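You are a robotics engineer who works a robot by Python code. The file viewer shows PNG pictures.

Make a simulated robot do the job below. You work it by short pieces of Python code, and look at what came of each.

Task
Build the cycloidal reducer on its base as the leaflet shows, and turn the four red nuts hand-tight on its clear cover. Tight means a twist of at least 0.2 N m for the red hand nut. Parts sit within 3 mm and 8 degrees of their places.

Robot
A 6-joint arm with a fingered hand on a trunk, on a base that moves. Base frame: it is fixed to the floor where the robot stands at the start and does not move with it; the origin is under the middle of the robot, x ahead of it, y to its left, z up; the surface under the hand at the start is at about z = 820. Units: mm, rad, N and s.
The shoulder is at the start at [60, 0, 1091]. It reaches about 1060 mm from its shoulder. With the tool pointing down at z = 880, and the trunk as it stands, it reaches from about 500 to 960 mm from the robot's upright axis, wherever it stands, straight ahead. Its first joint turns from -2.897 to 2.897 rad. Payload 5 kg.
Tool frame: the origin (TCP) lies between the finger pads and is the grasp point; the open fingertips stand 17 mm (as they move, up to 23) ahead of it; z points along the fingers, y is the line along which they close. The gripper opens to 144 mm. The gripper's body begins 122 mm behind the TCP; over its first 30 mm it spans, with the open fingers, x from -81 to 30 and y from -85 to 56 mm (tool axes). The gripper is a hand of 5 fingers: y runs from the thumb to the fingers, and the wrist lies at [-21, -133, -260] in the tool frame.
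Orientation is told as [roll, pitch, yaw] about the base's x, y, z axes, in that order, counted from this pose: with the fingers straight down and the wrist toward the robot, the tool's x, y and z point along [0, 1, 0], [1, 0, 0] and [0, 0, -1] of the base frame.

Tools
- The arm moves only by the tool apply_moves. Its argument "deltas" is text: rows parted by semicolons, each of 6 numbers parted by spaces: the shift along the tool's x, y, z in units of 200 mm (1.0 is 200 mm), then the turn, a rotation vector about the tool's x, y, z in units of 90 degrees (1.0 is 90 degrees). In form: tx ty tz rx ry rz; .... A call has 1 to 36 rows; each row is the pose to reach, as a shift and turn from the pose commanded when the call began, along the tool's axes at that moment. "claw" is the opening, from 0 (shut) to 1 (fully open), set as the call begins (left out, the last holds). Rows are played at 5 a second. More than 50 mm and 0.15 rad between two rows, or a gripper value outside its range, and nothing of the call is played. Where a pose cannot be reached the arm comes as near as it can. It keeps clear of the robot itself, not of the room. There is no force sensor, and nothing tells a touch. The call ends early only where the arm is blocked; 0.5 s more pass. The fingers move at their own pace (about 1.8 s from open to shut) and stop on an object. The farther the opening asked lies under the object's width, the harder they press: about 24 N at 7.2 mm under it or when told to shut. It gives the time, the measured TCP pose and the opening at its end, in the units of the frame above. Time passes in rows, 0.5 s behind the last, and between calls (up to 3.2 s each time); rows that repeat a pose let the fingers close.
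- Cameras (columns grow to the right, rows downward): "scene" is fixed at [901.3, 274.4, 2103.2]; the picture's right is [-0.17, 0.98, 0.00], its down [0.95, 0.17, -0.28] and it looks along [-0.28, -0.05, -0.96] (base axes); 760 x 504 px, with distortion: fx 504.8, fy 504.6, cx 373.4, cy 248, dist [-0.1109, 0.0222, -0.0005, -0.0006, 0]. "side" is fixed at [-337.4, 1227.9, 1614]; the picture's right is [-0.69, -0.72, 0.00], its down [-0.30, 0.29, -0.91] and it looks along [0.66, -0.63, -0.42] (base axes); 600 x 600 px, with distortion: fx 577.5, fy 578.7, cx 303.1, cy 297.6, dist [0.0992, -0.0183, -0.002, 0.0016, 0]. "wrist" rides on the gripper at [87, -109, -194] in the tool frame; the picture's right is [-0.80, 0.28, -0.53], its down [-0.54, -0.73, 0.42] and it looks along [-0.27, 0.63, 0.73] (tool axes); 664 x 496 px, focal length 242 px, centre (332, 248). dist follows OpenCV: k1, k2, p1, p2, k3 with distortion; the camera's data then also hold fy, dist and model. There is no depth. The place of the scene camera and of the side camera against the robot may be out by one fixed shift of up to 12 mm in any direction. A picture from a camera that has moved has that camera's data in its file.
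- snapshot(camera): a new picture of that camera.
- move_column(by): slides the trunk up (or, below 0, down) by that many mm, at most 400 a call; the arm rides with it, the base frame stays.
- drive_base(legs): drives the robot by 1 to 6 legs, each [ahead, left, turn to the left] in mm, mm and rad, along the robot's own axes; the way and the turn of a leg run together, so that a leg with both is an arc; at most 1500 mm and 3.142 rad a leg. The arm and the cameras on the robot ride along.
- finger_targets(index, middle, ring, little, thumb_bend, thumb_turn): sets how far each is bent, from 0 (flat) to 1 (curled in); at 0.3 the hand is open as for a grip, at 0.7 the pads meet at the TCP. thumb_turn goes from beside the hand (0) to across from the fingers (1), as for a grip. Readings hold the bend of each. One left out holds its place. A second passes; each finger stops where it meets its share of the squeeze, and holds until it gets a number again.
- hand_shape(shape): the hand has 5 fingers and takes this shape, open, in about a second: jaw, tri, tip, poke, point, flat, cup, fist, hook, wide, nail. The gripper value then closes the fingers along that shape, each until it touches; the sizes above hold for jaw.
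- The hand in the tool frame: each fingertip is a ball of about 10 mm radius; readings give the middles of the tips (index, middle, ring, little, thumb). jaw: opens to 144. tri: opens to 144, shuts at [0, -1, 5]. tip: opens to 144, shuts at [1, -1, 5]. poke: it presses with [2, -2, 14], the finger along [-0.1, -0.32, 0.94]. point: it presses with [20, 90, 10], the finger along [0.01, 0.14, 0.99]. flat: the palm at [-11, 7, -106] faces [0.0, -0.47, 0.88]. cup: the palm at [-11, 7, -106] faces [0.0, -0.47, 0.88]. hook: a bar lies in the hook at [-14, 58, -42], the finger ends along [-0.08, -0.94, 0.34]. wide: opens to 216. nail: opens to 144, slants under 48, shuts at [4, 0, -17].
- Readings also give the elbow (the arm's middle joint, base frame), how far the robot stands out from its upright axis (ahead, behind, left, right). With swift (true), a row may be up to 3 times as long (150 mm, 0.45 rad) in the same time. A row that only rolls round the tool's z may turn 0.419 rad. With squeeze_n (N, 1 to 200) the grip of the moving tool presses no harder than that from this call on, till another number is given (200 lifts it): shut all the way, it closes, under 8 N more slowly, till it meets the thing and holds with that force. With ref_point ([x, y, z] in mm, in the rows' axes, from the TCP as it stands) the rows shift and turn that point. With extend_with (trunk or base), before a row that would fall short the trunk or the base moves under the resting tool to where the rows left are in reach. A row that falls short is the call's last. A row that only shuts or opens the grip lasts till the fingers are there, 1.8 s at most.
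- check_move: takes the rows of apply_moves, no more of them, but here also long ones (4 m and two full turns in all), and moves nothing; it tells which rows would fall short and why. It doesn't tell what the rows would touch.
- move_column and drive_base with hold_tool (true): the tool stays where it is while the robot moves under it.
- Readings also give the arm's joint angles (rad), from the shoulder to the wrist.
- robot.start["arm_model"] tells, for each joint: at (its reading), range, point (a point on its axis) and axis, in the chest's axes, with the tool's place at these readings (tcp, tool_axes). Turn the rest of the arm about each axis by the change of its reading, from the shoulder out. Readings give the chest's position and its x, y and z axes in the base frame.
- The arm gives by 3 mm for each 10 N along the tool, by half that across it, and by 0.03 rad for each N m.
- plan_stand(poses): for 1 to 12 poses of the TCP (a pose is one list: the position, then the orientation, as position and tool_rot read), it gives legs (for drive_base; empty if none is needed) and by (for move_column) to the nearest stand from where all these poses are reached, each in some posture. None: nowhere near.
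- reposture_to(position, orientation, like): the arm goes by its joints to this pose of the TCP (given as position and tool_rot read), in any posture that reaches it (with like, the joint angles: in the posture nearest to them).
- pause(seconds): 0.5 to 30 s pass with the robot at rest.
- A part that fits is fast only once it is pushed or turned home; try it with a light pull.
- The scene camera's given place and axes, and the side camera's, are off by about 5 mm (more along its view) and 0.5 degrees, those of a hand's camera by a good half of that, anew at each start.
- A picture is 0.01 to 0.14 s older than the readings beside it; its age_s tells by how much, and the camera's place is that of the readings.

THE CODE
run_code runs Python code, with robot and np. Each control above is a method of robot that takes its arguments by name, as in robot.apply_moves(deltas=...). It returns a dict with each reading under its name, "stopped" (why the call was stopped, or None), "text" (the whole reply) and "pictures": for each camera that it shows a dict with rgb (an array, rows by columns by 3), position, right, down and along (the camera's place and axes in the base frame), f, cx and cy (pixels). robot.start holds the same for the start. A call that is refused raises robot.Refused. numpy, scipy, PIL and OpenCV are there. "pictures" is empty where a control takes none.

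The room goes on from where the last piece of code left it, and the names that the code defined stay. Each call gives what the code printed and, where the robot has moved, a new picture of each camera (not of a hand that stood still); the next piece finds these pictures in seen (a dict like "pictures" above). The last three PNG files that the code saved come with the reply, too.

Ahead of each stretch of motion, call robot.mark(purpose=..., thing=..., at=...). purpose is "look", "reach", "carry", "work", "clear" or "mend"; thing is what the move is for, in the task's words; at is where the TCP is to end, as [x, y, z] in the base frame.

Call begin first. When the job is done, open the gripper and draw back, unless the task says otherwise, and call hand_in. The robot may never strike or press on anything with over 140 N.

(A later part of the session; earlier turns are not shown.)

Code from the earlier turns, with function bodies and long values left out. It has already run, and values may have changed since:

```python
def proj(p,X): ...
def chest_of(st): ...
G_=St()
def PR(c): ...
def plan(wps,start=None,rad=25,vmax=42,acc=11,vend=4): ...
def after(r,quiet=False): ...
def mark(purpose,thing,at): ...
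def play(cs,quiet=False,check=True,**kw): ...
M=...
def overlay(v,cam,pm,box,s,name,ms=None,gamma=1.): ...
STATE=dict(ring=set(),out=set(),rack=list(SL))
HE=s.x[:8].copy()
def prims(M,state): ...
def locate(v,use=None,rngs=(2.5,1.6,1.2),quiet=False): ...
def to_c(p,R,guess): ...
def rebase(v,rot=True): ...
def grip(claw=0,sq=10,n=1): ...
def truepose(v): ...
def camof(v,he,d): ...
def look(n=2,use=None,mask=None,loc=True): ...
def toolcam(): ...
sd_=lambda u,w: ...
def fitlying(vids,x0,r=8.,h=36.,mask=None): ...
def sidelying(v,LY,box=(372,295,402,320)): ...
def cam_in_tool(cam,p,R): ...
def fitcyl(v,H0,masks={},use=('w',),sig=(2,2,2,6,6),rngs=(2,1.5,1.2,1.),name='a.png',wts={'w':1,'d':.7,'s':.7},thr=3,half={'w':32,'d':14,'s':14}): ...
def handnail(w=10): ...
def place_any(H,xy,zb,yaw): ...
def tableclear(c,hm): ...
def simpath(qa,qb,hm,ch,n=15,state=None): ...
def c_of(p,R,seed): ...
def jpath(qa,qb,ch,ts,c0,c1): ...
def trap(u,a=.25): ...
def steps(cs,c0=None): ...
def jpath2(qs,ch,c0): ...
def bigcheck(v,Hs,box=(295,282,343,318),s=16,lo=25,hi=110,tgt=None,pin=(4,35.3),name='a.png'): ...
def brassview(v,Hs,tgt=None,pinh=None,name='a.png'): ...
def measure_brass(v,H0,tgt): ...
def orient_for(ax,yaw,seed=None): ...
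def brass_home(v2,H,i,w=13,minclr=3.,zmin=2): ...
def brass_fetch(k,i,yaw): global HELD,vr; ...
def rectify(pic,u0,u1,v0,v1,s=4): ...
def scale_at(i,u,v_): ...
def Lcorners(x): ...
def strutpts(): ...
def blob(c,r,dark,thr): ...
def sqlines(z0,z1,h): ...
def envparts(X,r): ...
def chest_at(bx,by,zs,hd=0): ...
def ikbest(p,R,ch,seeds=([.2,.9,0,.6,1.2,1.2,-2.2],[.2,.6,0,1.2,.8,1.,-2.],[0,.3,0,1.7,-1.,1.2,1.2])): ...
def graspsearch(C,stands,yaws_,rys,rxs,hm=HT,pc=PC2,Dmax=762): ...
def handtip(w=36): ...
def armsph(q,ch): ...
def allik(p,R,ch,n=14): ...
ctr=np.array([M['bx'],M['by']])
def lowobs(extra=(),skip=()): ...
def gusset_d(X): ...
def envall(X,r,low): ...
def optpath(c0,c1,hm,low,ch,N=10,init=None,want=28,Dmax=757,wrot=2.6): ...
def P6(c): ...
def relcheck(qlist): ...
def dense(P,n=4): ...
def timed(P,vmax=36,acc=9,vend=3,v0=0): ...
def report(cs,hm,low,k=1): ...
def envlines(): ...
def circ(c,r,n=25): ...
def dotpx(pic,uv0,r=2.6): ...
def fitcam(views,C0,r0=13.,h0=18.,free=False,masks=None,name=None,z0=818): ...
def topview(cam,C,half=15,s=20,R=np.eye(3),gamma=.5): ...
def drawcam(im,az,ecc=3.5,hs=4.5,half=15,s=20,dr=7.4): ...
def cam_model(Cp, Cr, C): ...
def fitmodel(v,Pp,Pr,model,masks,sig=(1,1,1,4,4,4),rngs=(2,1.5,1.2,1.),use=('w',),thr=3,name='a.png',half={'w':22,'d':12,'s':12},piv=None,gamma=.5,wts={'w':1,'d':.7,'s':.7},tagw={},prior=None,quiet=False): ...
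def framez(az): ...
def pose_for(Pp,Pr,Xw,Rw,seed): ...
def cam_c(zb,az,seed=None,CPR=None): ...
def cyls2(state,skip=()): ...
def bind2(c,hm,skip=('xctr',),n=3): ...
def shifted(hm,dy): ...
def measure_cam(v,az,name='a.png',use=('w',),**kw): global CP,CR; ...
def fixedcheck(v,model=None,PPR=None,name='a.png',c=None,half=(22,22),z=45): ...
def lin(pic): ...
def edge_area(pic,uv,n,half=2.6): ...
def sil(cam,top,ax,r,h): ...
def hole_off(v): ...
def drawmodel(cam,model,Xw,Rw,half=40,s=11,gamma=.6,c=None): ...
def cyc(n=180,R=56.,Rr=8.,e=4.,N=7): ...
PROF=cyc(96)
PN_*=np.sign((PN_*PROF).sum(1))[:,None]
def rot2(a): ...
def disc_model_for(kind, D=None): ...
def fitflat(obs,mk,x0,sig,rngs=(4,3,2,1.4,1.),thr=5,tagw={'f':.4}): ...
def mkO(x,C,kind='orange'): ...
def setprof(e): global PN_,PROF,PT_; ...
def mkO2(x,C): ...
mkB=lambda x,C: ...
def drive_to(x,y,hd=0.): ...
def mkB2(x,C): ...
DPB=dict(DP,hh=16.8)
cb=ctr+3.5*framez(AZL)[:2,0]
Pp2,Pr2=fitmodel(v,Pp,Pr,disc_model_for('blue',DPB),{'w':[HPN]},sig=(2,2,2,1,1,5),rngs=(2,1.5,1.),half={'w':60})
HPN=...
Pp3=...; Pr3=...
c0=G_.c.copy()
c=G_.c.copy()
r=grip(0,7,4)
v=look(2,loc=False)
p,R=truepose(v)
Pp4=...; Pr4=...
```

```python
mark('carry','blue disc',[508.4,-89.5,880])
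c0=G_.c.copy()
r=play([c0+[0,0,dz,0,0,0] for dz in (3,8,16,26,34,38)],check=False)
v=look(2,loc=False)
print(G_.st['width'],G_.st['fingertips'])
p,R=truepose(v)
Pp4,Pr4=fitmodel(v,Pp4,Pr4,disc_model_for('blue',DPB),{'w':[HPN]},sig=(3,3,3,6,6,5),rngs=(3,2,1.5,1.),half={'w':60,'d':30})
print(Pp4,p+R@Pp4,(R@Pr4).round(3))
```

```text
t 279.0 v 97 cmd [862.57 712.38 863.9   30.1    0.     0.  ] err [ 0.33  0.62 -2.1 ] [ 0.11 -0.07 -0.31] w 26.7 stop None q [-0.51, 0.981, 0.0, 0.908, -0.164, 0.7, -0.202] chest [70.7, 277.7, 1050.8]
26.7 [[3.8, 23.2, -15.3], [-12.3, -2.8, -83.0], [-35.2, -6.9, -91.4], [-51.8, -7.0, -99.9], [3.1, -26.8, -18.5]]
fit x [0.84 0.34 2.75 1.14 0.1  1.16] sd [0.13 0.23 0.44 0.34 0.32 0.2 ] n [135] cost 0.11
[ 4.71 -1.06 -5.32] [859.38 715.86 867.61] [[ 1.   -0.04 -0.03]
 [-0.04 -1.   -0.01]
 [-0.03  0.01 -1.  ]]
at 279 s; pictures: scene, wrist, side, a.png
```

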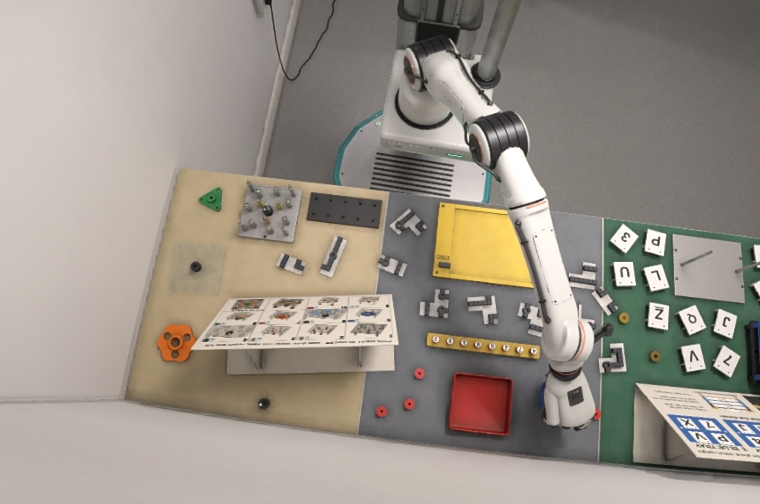

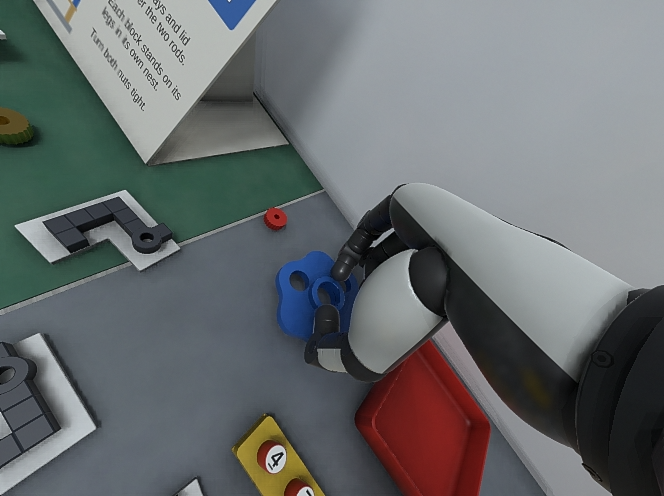

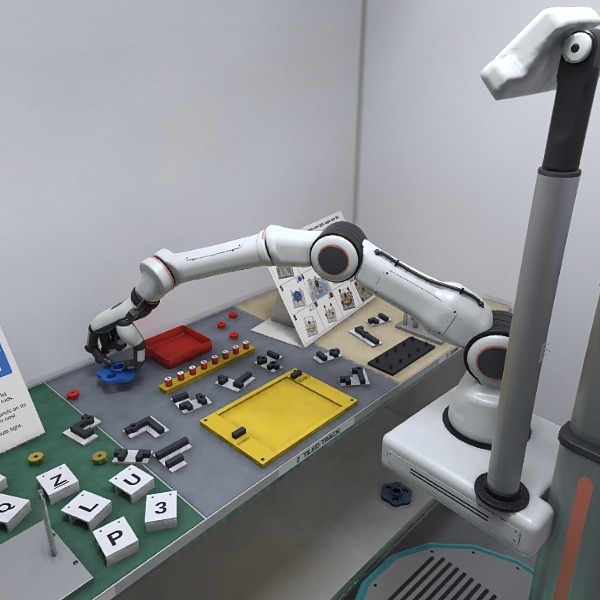

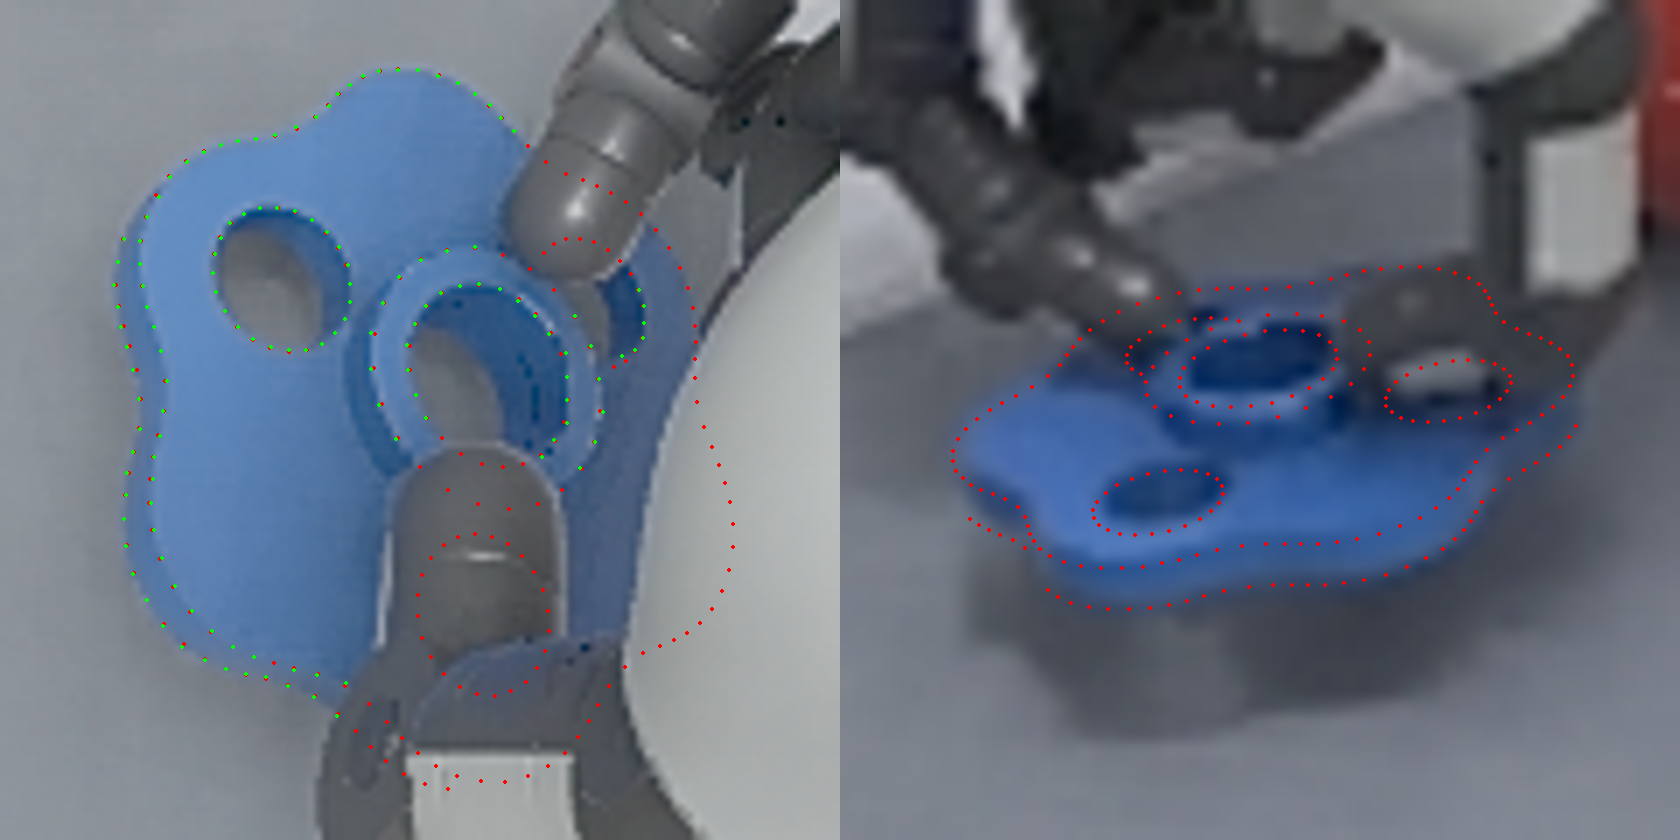

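```python
r=robot.pause(seconds=2);after(r,True)
v=look(2,loc=False)
print(G_.st['width'],G_.st['fingertips'])
Pp5,Pr5=fitmodel(v,Pp4,Pr4,disc_model_for('blue',DPB),{'w':[HPN]},sig=(3,3,3,6,6,5),rngs=(2,1.5,1.),name=None)
print(Pp5)
ch=chest_of(G_.st)
def disc_c(zb,cxy,Pp,Pr,az=2.69+120*2,seed=[0,0,0,-87,0,0],hh=16.8): return pose_for(Pp,Pr,np.r_[cxy,M['bz']+zb+hh],framez(az),np.array(seed,float))
ch_=disc_c(72,cb,Pp5,Pr5);print(ch_,[q.round(2) for q in allik(*PR(ch_),ch)])
```

```text
26.6 [[3.8, 23.2, -15.3], [-12.3, -2.8, -83.0], [-36.4, -6.4, -92.8], [-52.5, -8.0, -100.1], [3.3, -27.1, -16.2]]
fit x [-0.14  0.02  0.05 -0.04  0.05 -0.48] sd [0.13 0.22 0.41 0.32 0.32 0.2 ] n [136] cost 0.1
[ 4.57 -1.04 -5.27]
[503.89 -91.04 911.76 -85.63  -0.39  -1.45] [array([ 0.59,  0.09,  0.  ,  2.17,  2.41, -0.76, -1.34]), array([ 0.59,  0.09,  0.  ,  2.17, -1.13,  0.76,  1.4 ])]
at 281 s; pictures: scene, wrist, side
```

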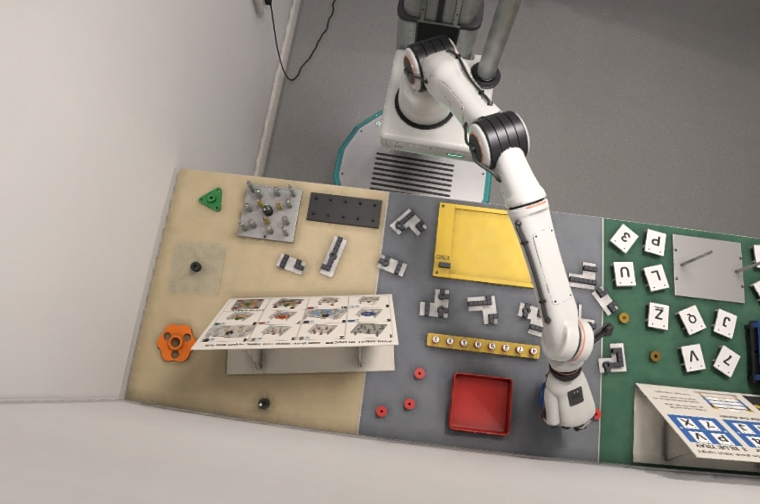

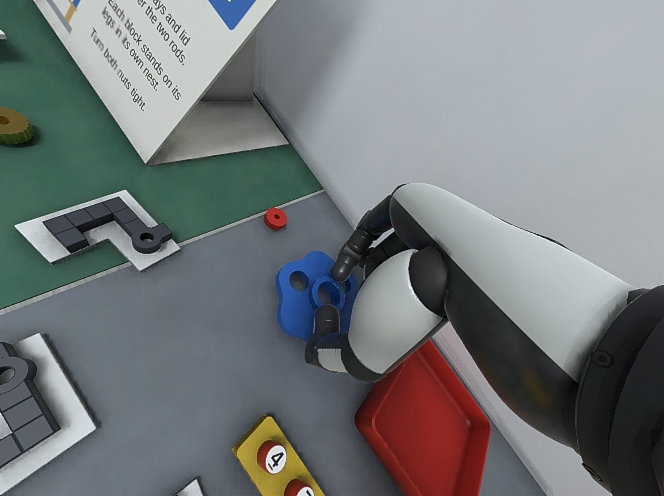

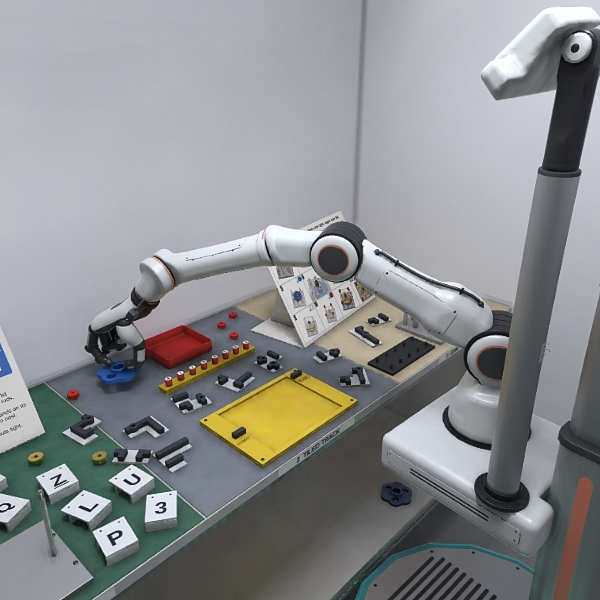

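```python
def withdisc(hm,Pp,r=53):
    a=np.linspace(0,2*np.pi,12,endpoint=False);return np.vstack([hm,np.c_[Pp[0]+(r-6)*np.cos(a),Pp[1]+(r-6)*np.sin(a),np.full(12,Pp[2]+12),np.full(12,7.)]])
hmB=withdisc(handnail(36),Pp5)
low=lowobs(skip=('c1',))
hov=disc_c(80,cb,Pp5,Pr5)
wps=[[800,660,900,22,0,0],[600,430,925,-22,0,0],[545,150,930,-62,0,-.7],hov+[4,25,6,2,0,0],hov]
cs=plan(wps,rad=[60,120,120,30],vmax=36,acc=6,vend=3)
print(len(cs));report(cs,hmB,low)
def qpath(cs,ch,q0=None,k=1):
    q=np.array(G_.st['joint angles'] if q0 is None else q0,float);Q=[]
    for c in cs:
        S=allik(*PR(c),ch)
        if not len(S): print('no ik',c.round());Q.append(q*np.nan);continue
        q=min(S,key=lambda s:np.abs((s-q+np.pi)%(2*np.pi)-np.pi).max());Q.append(q)
    Q=np.array(Q);print(Q[::k].round(2));return Q
Q=qpath(cs[::2],ch)
```

```text
32
[34, 39, 46, 54, 63, 70, 74, 76, 79, 82, 85, 88, 90, 92, 91, 84, 79, 83, 92, 96, 96, 96, 73, 41, 22, 15, 14, 13, 12, 15, 13, 12] steps [35.6   0.09]
[[-0.51  0.96  0.    0.94 -0.17  0.69 -0.19]
 [-0.51  0.84  0.    1.11 -0.21  0.63 -0.09]
 [-0.51  0.67  0.    1.36 -0.33  0.55  0.14]
 [-0.52  0.48  0.    1.63 -0.57  0.51  0.52]
 [-0.52  0.32  0.    1.85 -0.81  0.54  0.88]
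 [-0.51  0.18  0.    2.03 -0.96  0.62  1.12]
 [-0.48  0.05  0.    2.18 -1.04  0.71  1.27]
 [-0.41 -0.06  0.    2.29 -1.08  0.79  1.35]
 [-0.29 -0.13  0.    2.36 -1.09  0.84  1.39]
 [-0.15 -0.16  0.    2.39 -1.1   0.86  1.4 ]
 [ 0.02 -0.17  0.    2.39 -1.1   0.86  1.4 ]
 [ 0.19 -0.14  0.    2.37 -1.1   0.84  1.39]
 [ 0.35 -0.08  0.    2.32 -1.11  0.81  1.38]
 [ 0.46 -0.02  0.    2.25 -1.11  0.8   1.37]
 [ 0.54  0.03  0.    2.2  -1.11  0.79  1.37]
 [ 0.58  0.07  0.    2.17 -1.11  0.78  1.37]]
at 281 s; pictures: none, as the robot has not moved
```

```python
mark('carry','blue disc',disc_c(26,cb,Pp5,Pr5))
r=play(cs)
v=look(2,loc=False)
print(G_.st['width'],G_.st['fingertips'])
Pp5,Pr5=fitmodel(v,Pp5,Pr5,disc_model_for('blue',DPB),{'w':[HPN]},sig=(3,3,3,6,6,5),rngs=(2,1.5,1.),half={'w':70,'d':30})
print(Pp5)
```

```text
t 288.5 v 99 cmd [503.89 -91.04 919.76 -85.63  -0.39  -1.45] err [-1.79  0.74 -3.56] [-0.2  -0.18  0.09] w 26.6 stop None q [0.583, 0.082, 0.0, 2.168, -1.133, 0.773, 1.398] chest [67.1, 276.4, 1049.8]
26.6 [[3.8, 23.2, -15.3], [-12.3, -2.8, -83.0], [-36.4, -6.4, -92.8], [-52.5, -8.0, -100.1], [4.0, -27.7, -16.8]]
fit x [ 1.19 -0.07  0.02  0.18  1.33  2.57] sd [0.14 0.23 0.46 0.32 0.31 0.19] n [136] cost 0.13
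[ 5.76 -1.11 -5.25]
at 289 s; pictures: scene, wrist, side, a.png
```

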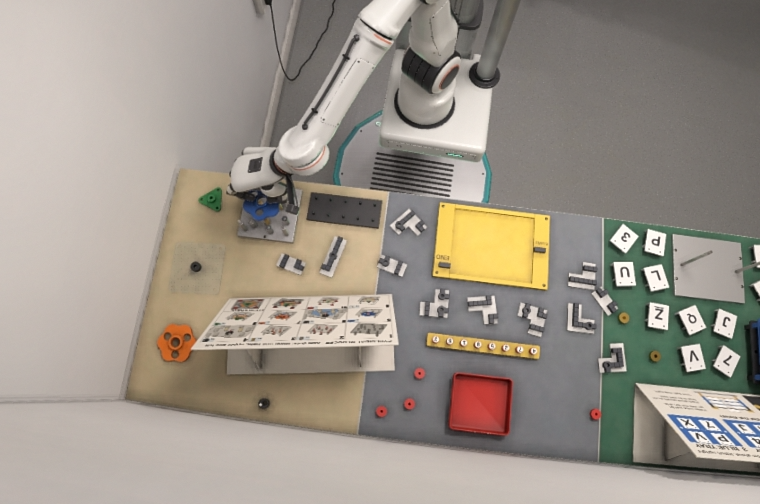

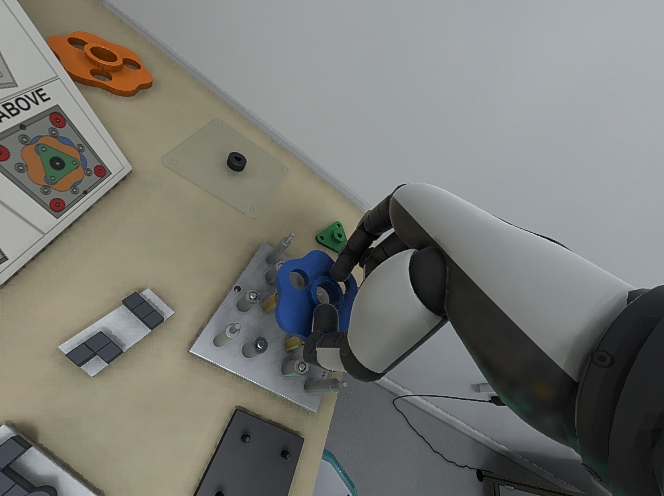

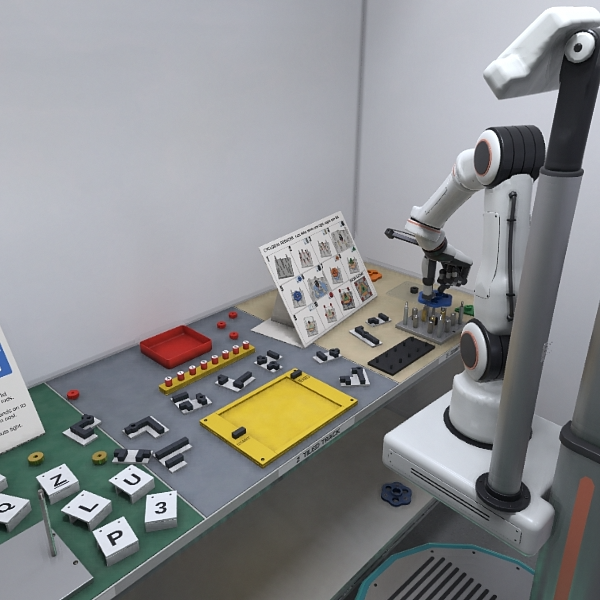

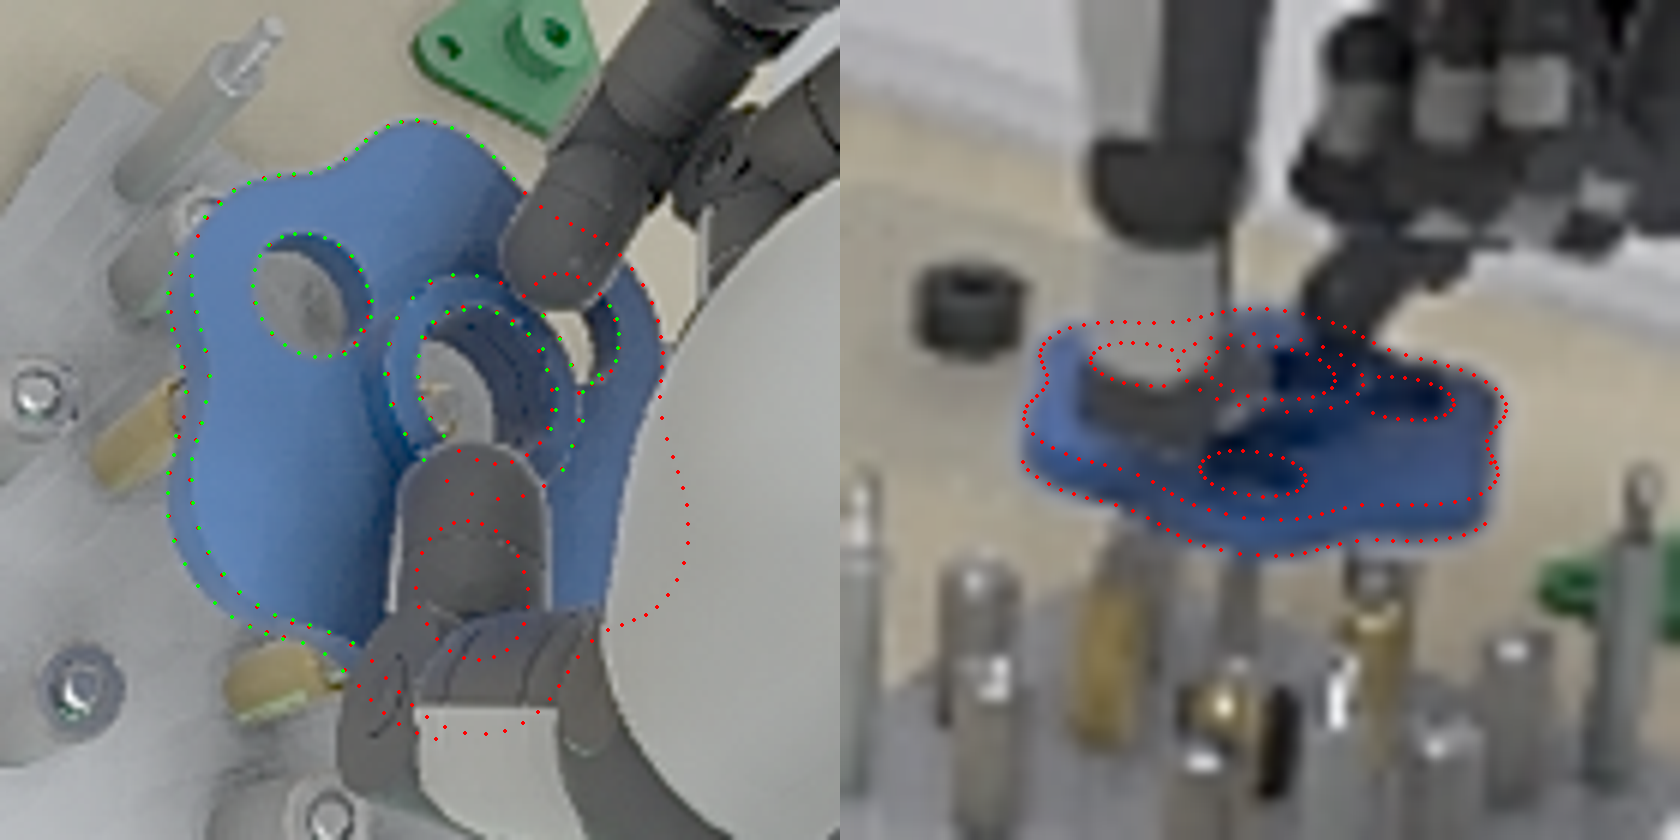

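```python
from scipy.spatial import ConvexHull
def hullmask(model,Pp,Pr,pad=2.5):
    tc=toolcam();X,T,tag=model(Pp,Pr,tc['position']);uv=proj(tc,X);h=uv[ConvexHull(uv).vertices];c0=h.mean(0);d=h-c0;return h+pad*d/np.linalg.norm(d,axis=1,keepdims=True)
HPN2=np.array([[302,362],[302,335],[311,328],[312,308],[333,300],[330,272],[342,238],[385,183],[400,170],[470,193],[664,278],[664,496],[600,496],[420,385],[375,386],[325,378]])
mB=disc_model_for('blue',DPB)
def measure_disc(v,model,Pp,Pr,hp=HPN,hp2=HPN2,sig=(2,2,1,4,4,5),name=None):
    Pp,Pr=fitmodel(v,Pp,Pr,model,{'w':[hp]},sig=sig,rngs=(2,1.5,1.),name=name,half={'w':70})
    v['mask']=[hp2,hullmask(model,Pp,Pr)];locate(v);p,R=truepose(v);Xw=p+R@Pp;Rw=R@Pr
    Xb=Xw+Rw@[0,0,16.8]
    print('Pp',Pp,'bottom centre-ctr',Xb[:2]-ctr,'zb',round(Xb[2]-M['bz'],1),'az',round(np.degrees(np.arctan2(Rw[1,0],Rw[0,0])),2),'tilt',np.degrees(Rw[:2,2]),'true-cmd',to_c(p,R,G_.c)-G_.c)
    return Pp,Pr
Pp5,Pr5=measure_disc(v,mB,Pp5,Pr5)
print(cb-ctr)
pm=prims(M,v['state']);im=overlay(v,camof(v,HE,v['dp']),pm,(185,225,365,420),5,None,gamma=.7);im.save('a.png')
```

```text
fit x [ 0. -0. -0.  0.  0.  0.] sd [0.13 0.21 0.42 0.31 0.31 0.19] n [136] cost 0.13
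locate n 296 med 0.13 dp [0.49 0.17 0.19] [ 0.01 -0.01 -0.05]
Pp [ 5.76 -1.11 -5.26] bottom centre-ctr [ 1.43 -1.99] zb 76.9 az -119.82 tilt [1.53 0.05] true-cmd [-0.35  1.31 -3.1   0.02  0.12 -0.2 ]
[ 0.16 -3.5 ]
at 289 s; pictures: a.png
```

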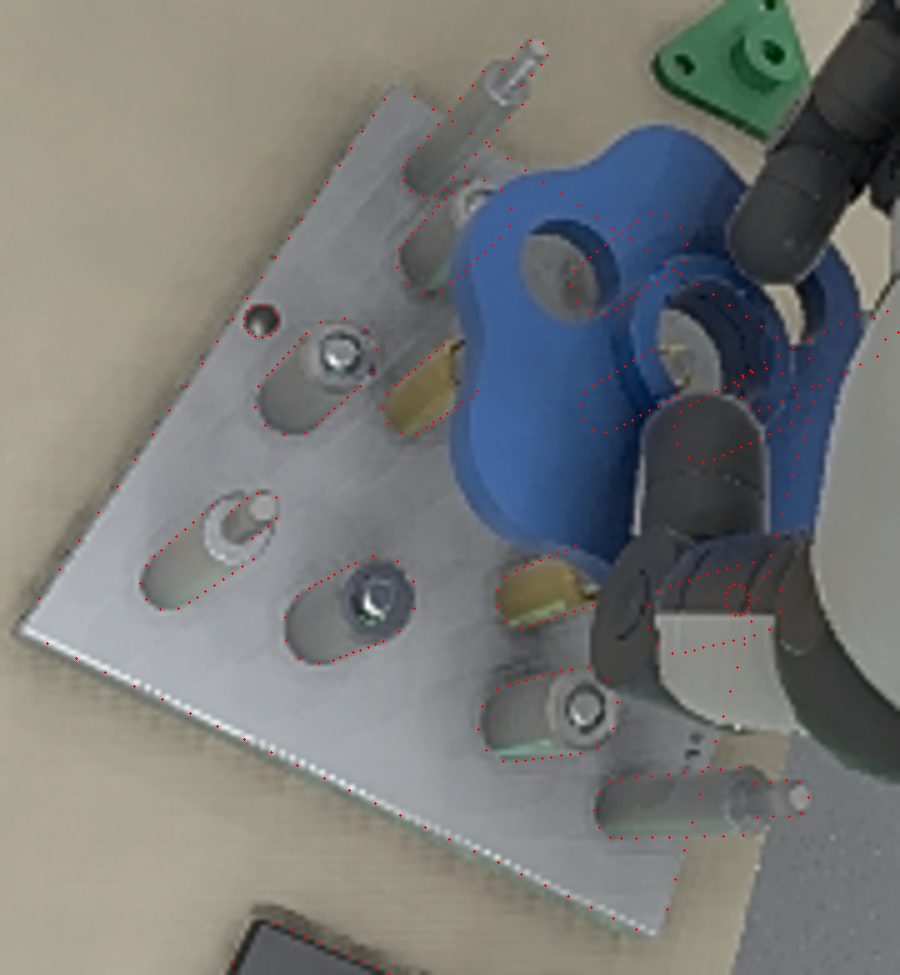

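```python
print({k:np.round(p_[3:],1)-[0,M['bz'],M['bz']] for k,p_ in pm.items() if p_[0]=='cyl'})
rebase(v,rot=True)
tg=disc_c(43,cb,Pp5,Pr5);c0=G_.c.copy();print(tg)
cs=[]
for t in (.12,.35,.6,.8,.93,1):
    c=c0+(tg-c0)*min(1,1.7*t);c[2]=c0[2]+(tg[2]-c0[2])*t;cs.append(c)
r=play(cs,check=False)
v=look(2,loc=False)
Pp5,Pr5=measure_disc(v,mB,Pp5,Pr5,name='a.png')
```

```text
{'ringS0': array([ 7.8 ,  0.03, 35.93]), 'ringS1': array([ 7.8 ,  0.03, 35.93]), 'ringS2': array([ 7.8 ,  0.03, 35.93]), 'ringS3': array([ 7.8 ,  0.03, 35.93]), 'ringS4': array([ 7.8 ,  0.03, 35.93]), 'ringS5': array([ 7.8 ,  0.03, 35.93]), 'ringS6': array([ 7.8 ,  0.03, 35.93]), 'outS0': array([ 6.3 ,  0.03, 35.93]), 'outS1': array([ 6.3 ,  0.03, 35.93]), 'outS2': array([ 6.3 ,  0.03, 35.93]), 'xctr': array([ 6.  ,  0.03, 62.03]), 'post0': array([ 5.9 ,  0.03, 54.83]), 'stud0': array([ 2.9 , 54.83, 70.33]), 'post1': array([ 5.9 ,  0.03, 54.83]), 'stud1': array([ 2.9 , 54.83, 70.33]), 'post2': array([ 5.9 ,  0.03, 54.83]), 'stud2': array([ 2.9 , 54.83, 70.33]), 'post3': array([ 5.9 ,  0.03, 54.83]), 'stud3': array([ 2.9 , 54.83, 70.33]), 'xcam': array([12.2 ,  0.03, 18.03])}
true-cmd [-0.35  1.31 -3.1   0.02  0.12 -0.2 ]
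[502.67 -91.48 882.93 -83.06  -1.79  -1.59]
t 290.1 v 100 cmd [502.67 -91.48 882.93 -83.06  -1.79  -1.59] err [-0.77 -1.92 -2.43] [ 0.18 -0.23 -0.3 ] w 26.6 stop None q [0.593, 0.145, 0.0, 2.19, -1.203, 0.7, 1.484] chest [67.2, 276.3, 1049.8]
fit x [-0.38 -0.2  -0.47  0.39 -0.39 -1.57] sd [0.13 0.2  0.42 0.33 0.32 0.2 ] n [137] cost 0.16
locate n 262 med 0.1 dp [-0.07  0.55  0.89] [ 0.04 -0.01 -0.01]
Pp [ 5.39 -1.31 -5.73] bottom centre-ctr [-0.76 -3.75] zb 42.3 az -116.07 tilt [-0.18  0.67] true-cmd [-0.47 -0.56 -1.22 -0.31  0.34  0.25]
at 290 s; pictures: scene, wrist, side, a.png
```

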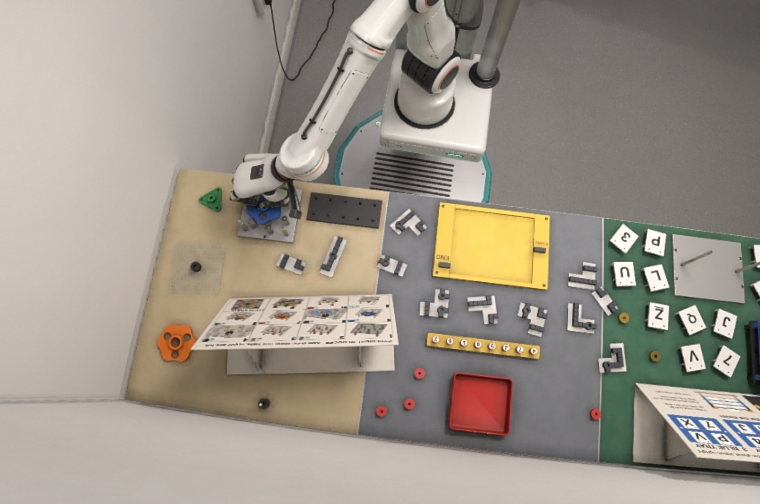

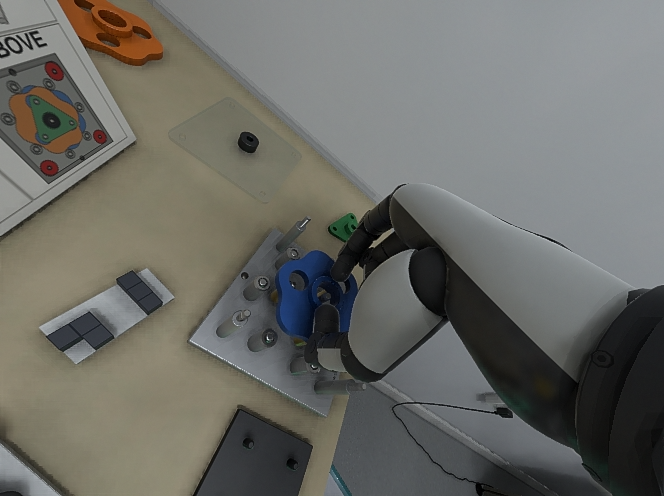

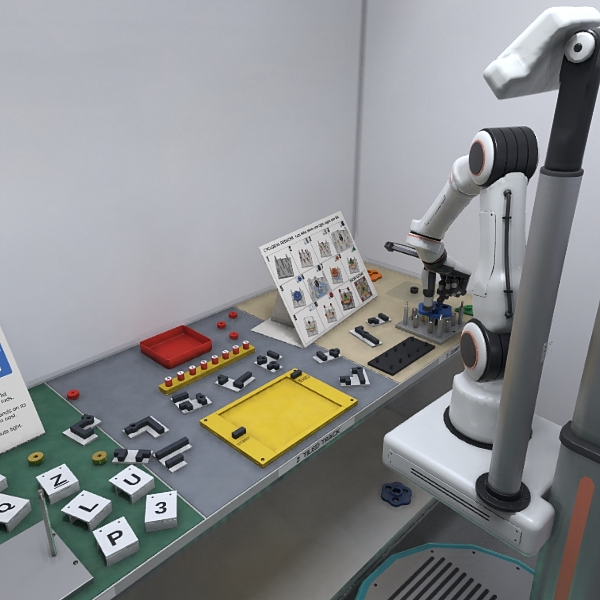

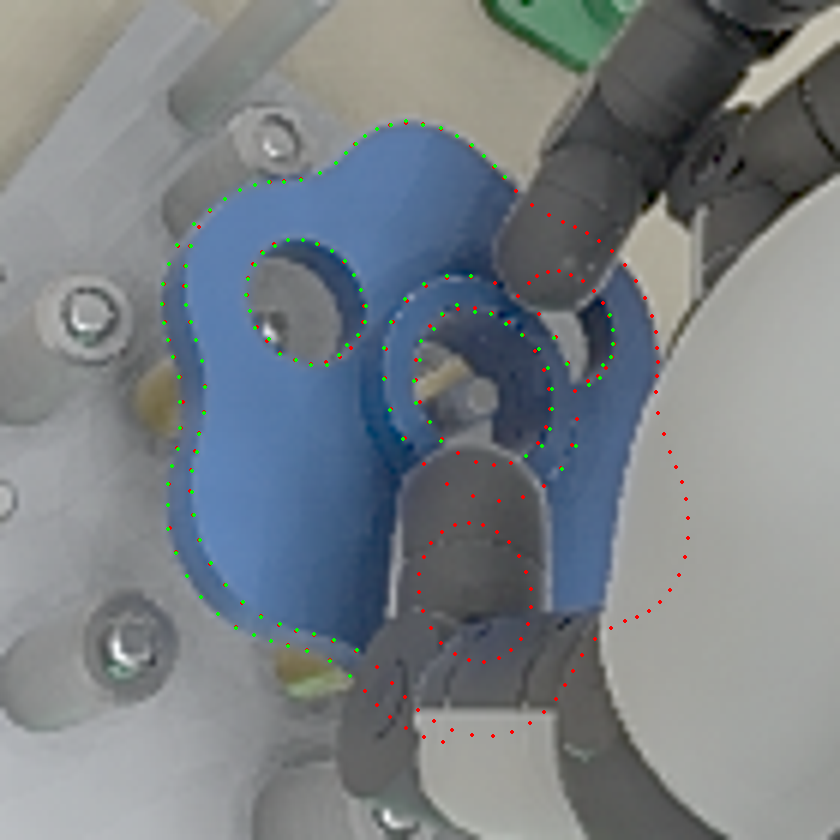

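```python
rebase(v,rot=True)
tg=disc_c(38,cb,Pp5,Pr5);c0=G_.c.copy();print(tg)
cs=[]
for t in (.3,.7,1):
    c=c0+(tg-c0)*min(1,2*t);c[2]=c0[2]+(tg[2]-c0[2])*t;cs.append(c)
r=play(cs,check=False)
v=look(2,loc=False)
Pp5,Pr5=measure_disc(v,mB,Pp5,Pr5,name='a.png')
def gaps(v,Pp,Pr,kind='blue',D=None):
    D=D or DPB;p,R=truepose(v);Xw=p+R@Pp;Rw=R@Pr;Rm=rot2(30 if kind=='blue' else 0);Q=(PROF-PN_*D['off'])@Rm.T
    W=Xw+np.c_[Q,np.full(len(Q),D['hh'])]@Rw.T;pm=prims(M,STATE)
    from scipy.interpolate import splprep,splev
    tck,_=splprep(np.vstack([W[:,:2],W[:1,:2]]).T,s=0,per=True);W=np.array(splev(np.linspace(0,1,2000),tck)).T
    print('rollers',np.array([np.linalg.norm(W-pm['ringS%d'%i][1:3],axis=1).min()-pm['ringS%d'%i][3] for i in range(7)]))
    H=Xw+np.array([[30*np.cos(j*2*np.pi/3),30*np.sin(j*2*np.pi/3),D['hh']] for j in range(3)])@Rw.T
    print('sleeves',np.array([D['hr']-np.linalg.norm(H[:,:2]-pm['outS%d'%i][1:3],axis=1).min()-pm['outS%d'%i][3] for i in range(3)]))
gaps(v,Pp5,Pr5)
```

```text
true-cmd [-0.47 -0.56 -1.22 -0.31  0.34  0.25]
[503.04 -91.54 877.42 -84.62  -1.35  -2.01]
t 290.8 v 101 cmd [503.04 -91.54 877.42 -84.62  -1.35  -2.01] err [0.16 0.04 1.38] [-0.12  0.13  0.39] w 26.6 stop None q [0.579, 0.154, 0.0, 2.196, -1.243, 0.714, 1.539] chest [67.2, 276.3, 1049.8]
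fit x [ 0.07 -0.08 -0.24  0.16 -0.16  0.03] sd [0.14 0.2  0.43 0.32 0.32 0.19] n [135] cost 0.15
locate n 251 med 0.12 dp [0.36 0.17 0.33] [ 0.02 -0.01  0.02]
Pp [ 5.46 -1.39 -5.97] bottom centre-ctr [ 0.5  -2.57] zb 39.3 az -116.93 tilt [-0.26  0.03] true-cmd [ 0.35  0.77  1.05  0.42 -0.09 -0.11]
rollers [ 1.8   0.63 -0.01 -0.1   0.22  0.85  1.64]
sleeves [1.61 1.33 1.29]
at 291 s; pictures: scene, wrist, side, a.png
```

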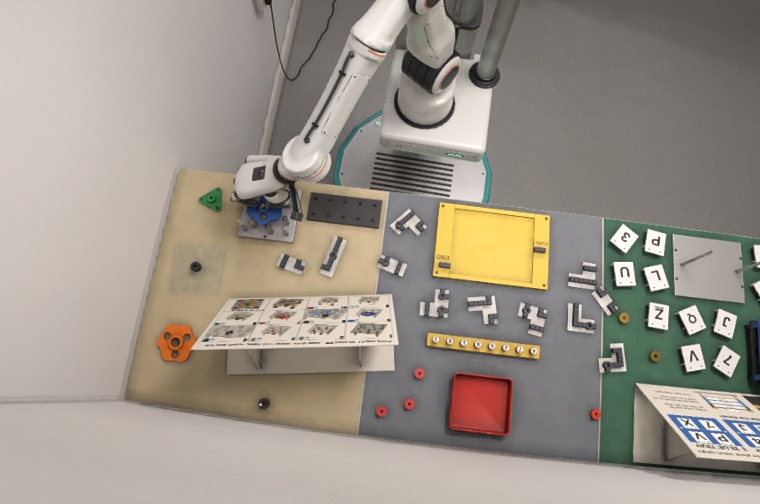

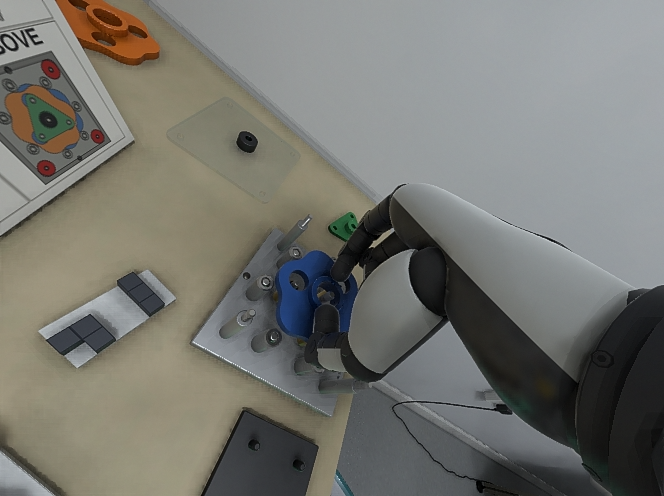

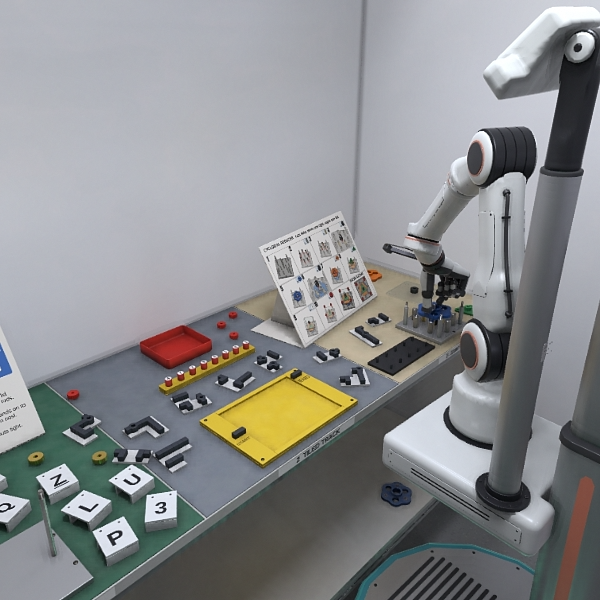

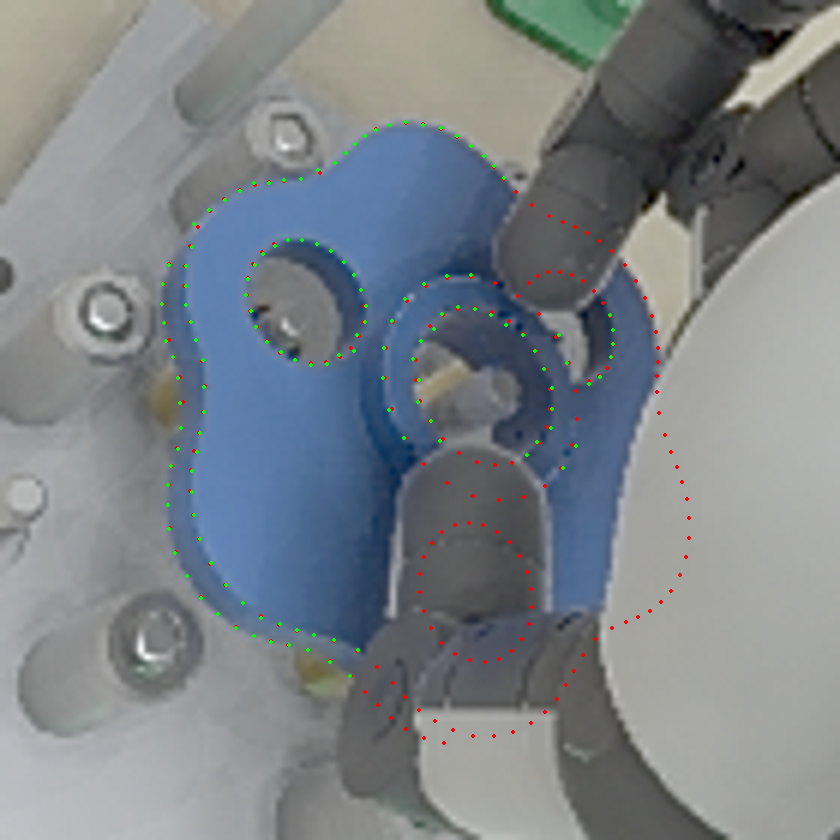

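```python
rebase(v,rot=True)
tg=disc_c(32,cb,Pp5,Pr5);c0=G_.c.copy();print(tg)
cs=[]
for t in (.12,.3,.5,.75,1):
    c=c0+(tg-c0)*min(1,5*t);c[2]=c0[2]+(tg[2]-c0[2])*t;cs.append(c)
r=play(cs,check=False)
v=look(2,loc=False)
Pp5,Pr5=measure_disc(v,mB,Pp5,Pr5,name='a.png')
gaps(v,Pp5,Pr5);print(G_.st['fingertips'])
for zb in (30,26,22,18): print(zb,bind2(disc_c(zb,cb,Pp5,Pr5),handnail(30)),bind2(disc_c(zb,cb,Pp5,Pr5),handnail(38)))
```

```text
true-cmd [ 0.35  0.77  1.05  0.42 -0.09 -0.11]
[502.99 -91.66 871.17 -84.58  -1.19  -2.18]
t 292.2 v 102 cmd [502.99 -91.66 871.17 -84.58  -1.19  -2.18] err [-0.99 -1.34 -0.97] [ 0.09  0.31 -0.17] w 26.1 stop None q [0.579, 0.171, 0.0, 2.197, -1.264, 0.71, 1.573] chest [67.2, 276.4, 1049.8]
fit x [-0.2  -0.17  1.32 -2.21 -4.86 -0.95] sd [0.17 0.22 0.49 0.48 0.61 0.27] n [101] cost 0.29
locate n 243 med 0.13 dp [0.66 0.69 0.87] [ 0.03 -0.03  0.02]
Pp [ 5.26 -1.56 -4.65] bottom centre-ctr [-1.36 -3.92] zb 30.5 az -116.47 tilt [-4.91 -2.64] true-cmd [ 0.12  0.27 -0.24 -0.1  -0.26  0.05]
rollers [ 0.58  2.17  2.43  1.85  0.93  0.18 -0.21]
sleeves [ 0.12 -0.41 -0.11]
[[3.8, 23.2, -15.3], [-12.3, -2.8, -83.0], [-36.4, -6.4, -92.8], [-52.5, -8.0, -100.1], [3.6, -27.2, -17.2]]
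30 [('pin1', 7.0, 13), ('stud2', 7.4, 51), ('pin2', 8.4, 0)] [('pin1', 6.8, 13), ('stud2', 7.4, 51), ('pin2', 9.3, 0)]
26 [('pin1', 3.5, 13), ('stud2', 4.3, 51), ('pin2', 5.4, 0)] [('pin1', 3.3, 13), ('stud2', 4.3, 51), ('pin2', 6.5, 0)]
22 [('pin1', 0.4, 13), ('stud2', 1.6, 51), ('pin2', 3.0, 0)] [('pin1', 0.0, 13), ('stud2', 1.6, 51), ('pin2', 4.3, 0)]
18 [('pin1', -2.2, 13), ('stud2', -0.3, 51), ('outS1', 0.7, 13)] [('pin1', -2.6, 13), ('stud2', -0.3, 51), ('outS1', 0.5, 13)]
at 292 s; pictures: scene, wrist, side, a.png
```

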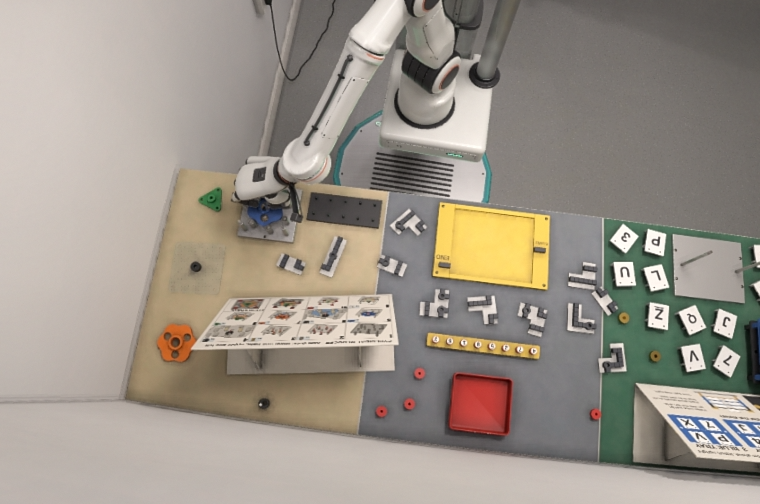

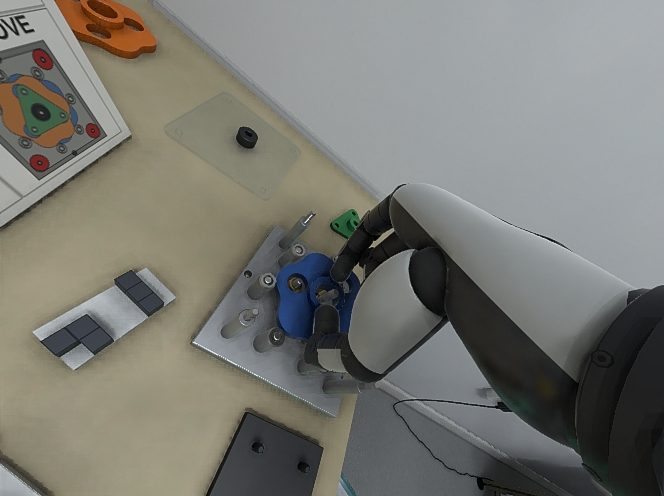

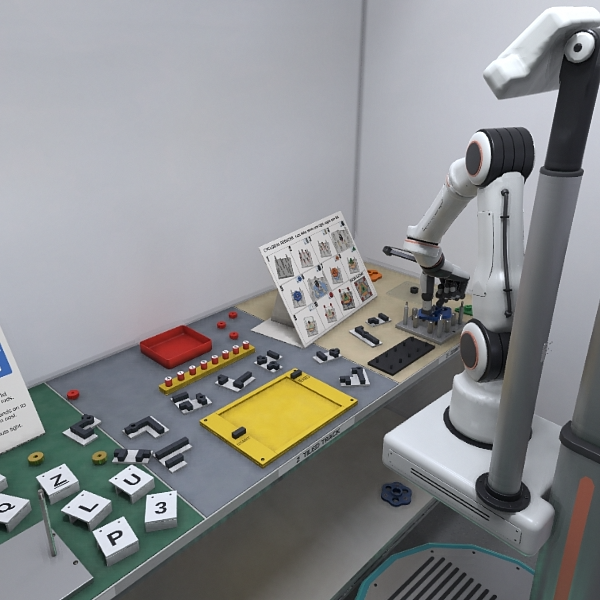

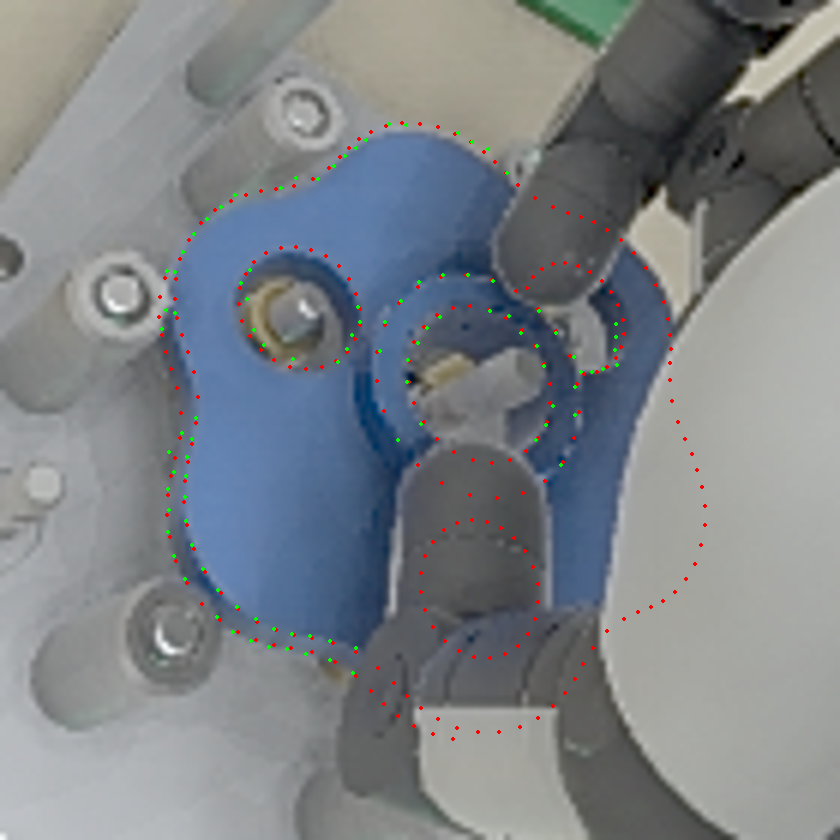

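```python
Pp6,Pr6=fitmodel(v,Pp5,Pr5,mB,{'w':[HPN]},sig=(3,3,2,10,10,5),rngs=(3,2.5,2,1.5),name=None)
Pp6,Pr6=measure_disc(v,mB,Pp6,Pr6,sig=(3,3,2,10,10,5),name='a.png')
gaps(v,Pp6,Pr6)
print({k:(np.array(e[1:3])-ctr).round(1) for k,e in pm.items() if k[:4] in('ring','outS')})
p,R=truepose(v);Xw=p+R@Pp6;Rw=R@Pr6
def zbot(xy): Xb=Xw+Rw@[0,0,16.8];n=Rw[:,2];return Xb[2]-(n[:2]@(np.array(xy)-Xb[:2]))/n[2]-M['bz']
print('bottom height at rollers',np.array([zbot(ctr+(np.array(pm['ringS%d'%i][1:3])-ctr)*48/56) for i in range(7)]),'sleeves',np.array([zbot(pm['outS%d'%i][1:3]) for i in range(3)]))
```

```text
fit x [ 0.93 -0.39 -1.85  2.28 -4.57  0.29] sd [0.17 0.2  0.47 0.35 0.44 0.19] n [130] cost 0.19
fit x [ 0.03  0.   -0.07  0.   -0.2   0.01] sd [0.17 0.2  0.48 0.35 0.45 0.2 ] n [126] cost 0.14
locate n 243 med 0.13 dp [0.66 0.69 0.87] [ 0.03 -0.03  0.02]
Pp [ 6.22 -1.95 -6.56] bottom centre-ctr [-1.84 -2.82] zb 32.5 az -116.55 tilt [-9.82 -0.78] true-cmd [ 0.12  0.27 -0.24 -0.1  -0.26  0.05]
rollers [ 1.54  3.38  2.71  1.01 -0.25 -0.46 -0.16]
sleeves [0.51 0.61 0.8 ]
{'ringS0': array([  2.6, -55.9]), 'ringS1': array([ 45.4, -32.8]), 'ringS2': array([53.9, 15. ]), 'ringS3': array([21.9, 51.5]), 'ringS4': array([-26.6,  49.3]), 'ringS5': array([-55.1,   9.9]), 'ringS6': array([-42.1, -36.9]), 'outS0': array([30. ,  1.4]), 'outS1': array([-16.2,  25.2]), 'outS2': array([-13.8, -26.7])}
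bottom height at rollers [32.44 25.79 23.95 28.3  35.56 40.27 38.88] sleeves [26.93 34.64 34.93]
at 292 s; pictures: a.png
```

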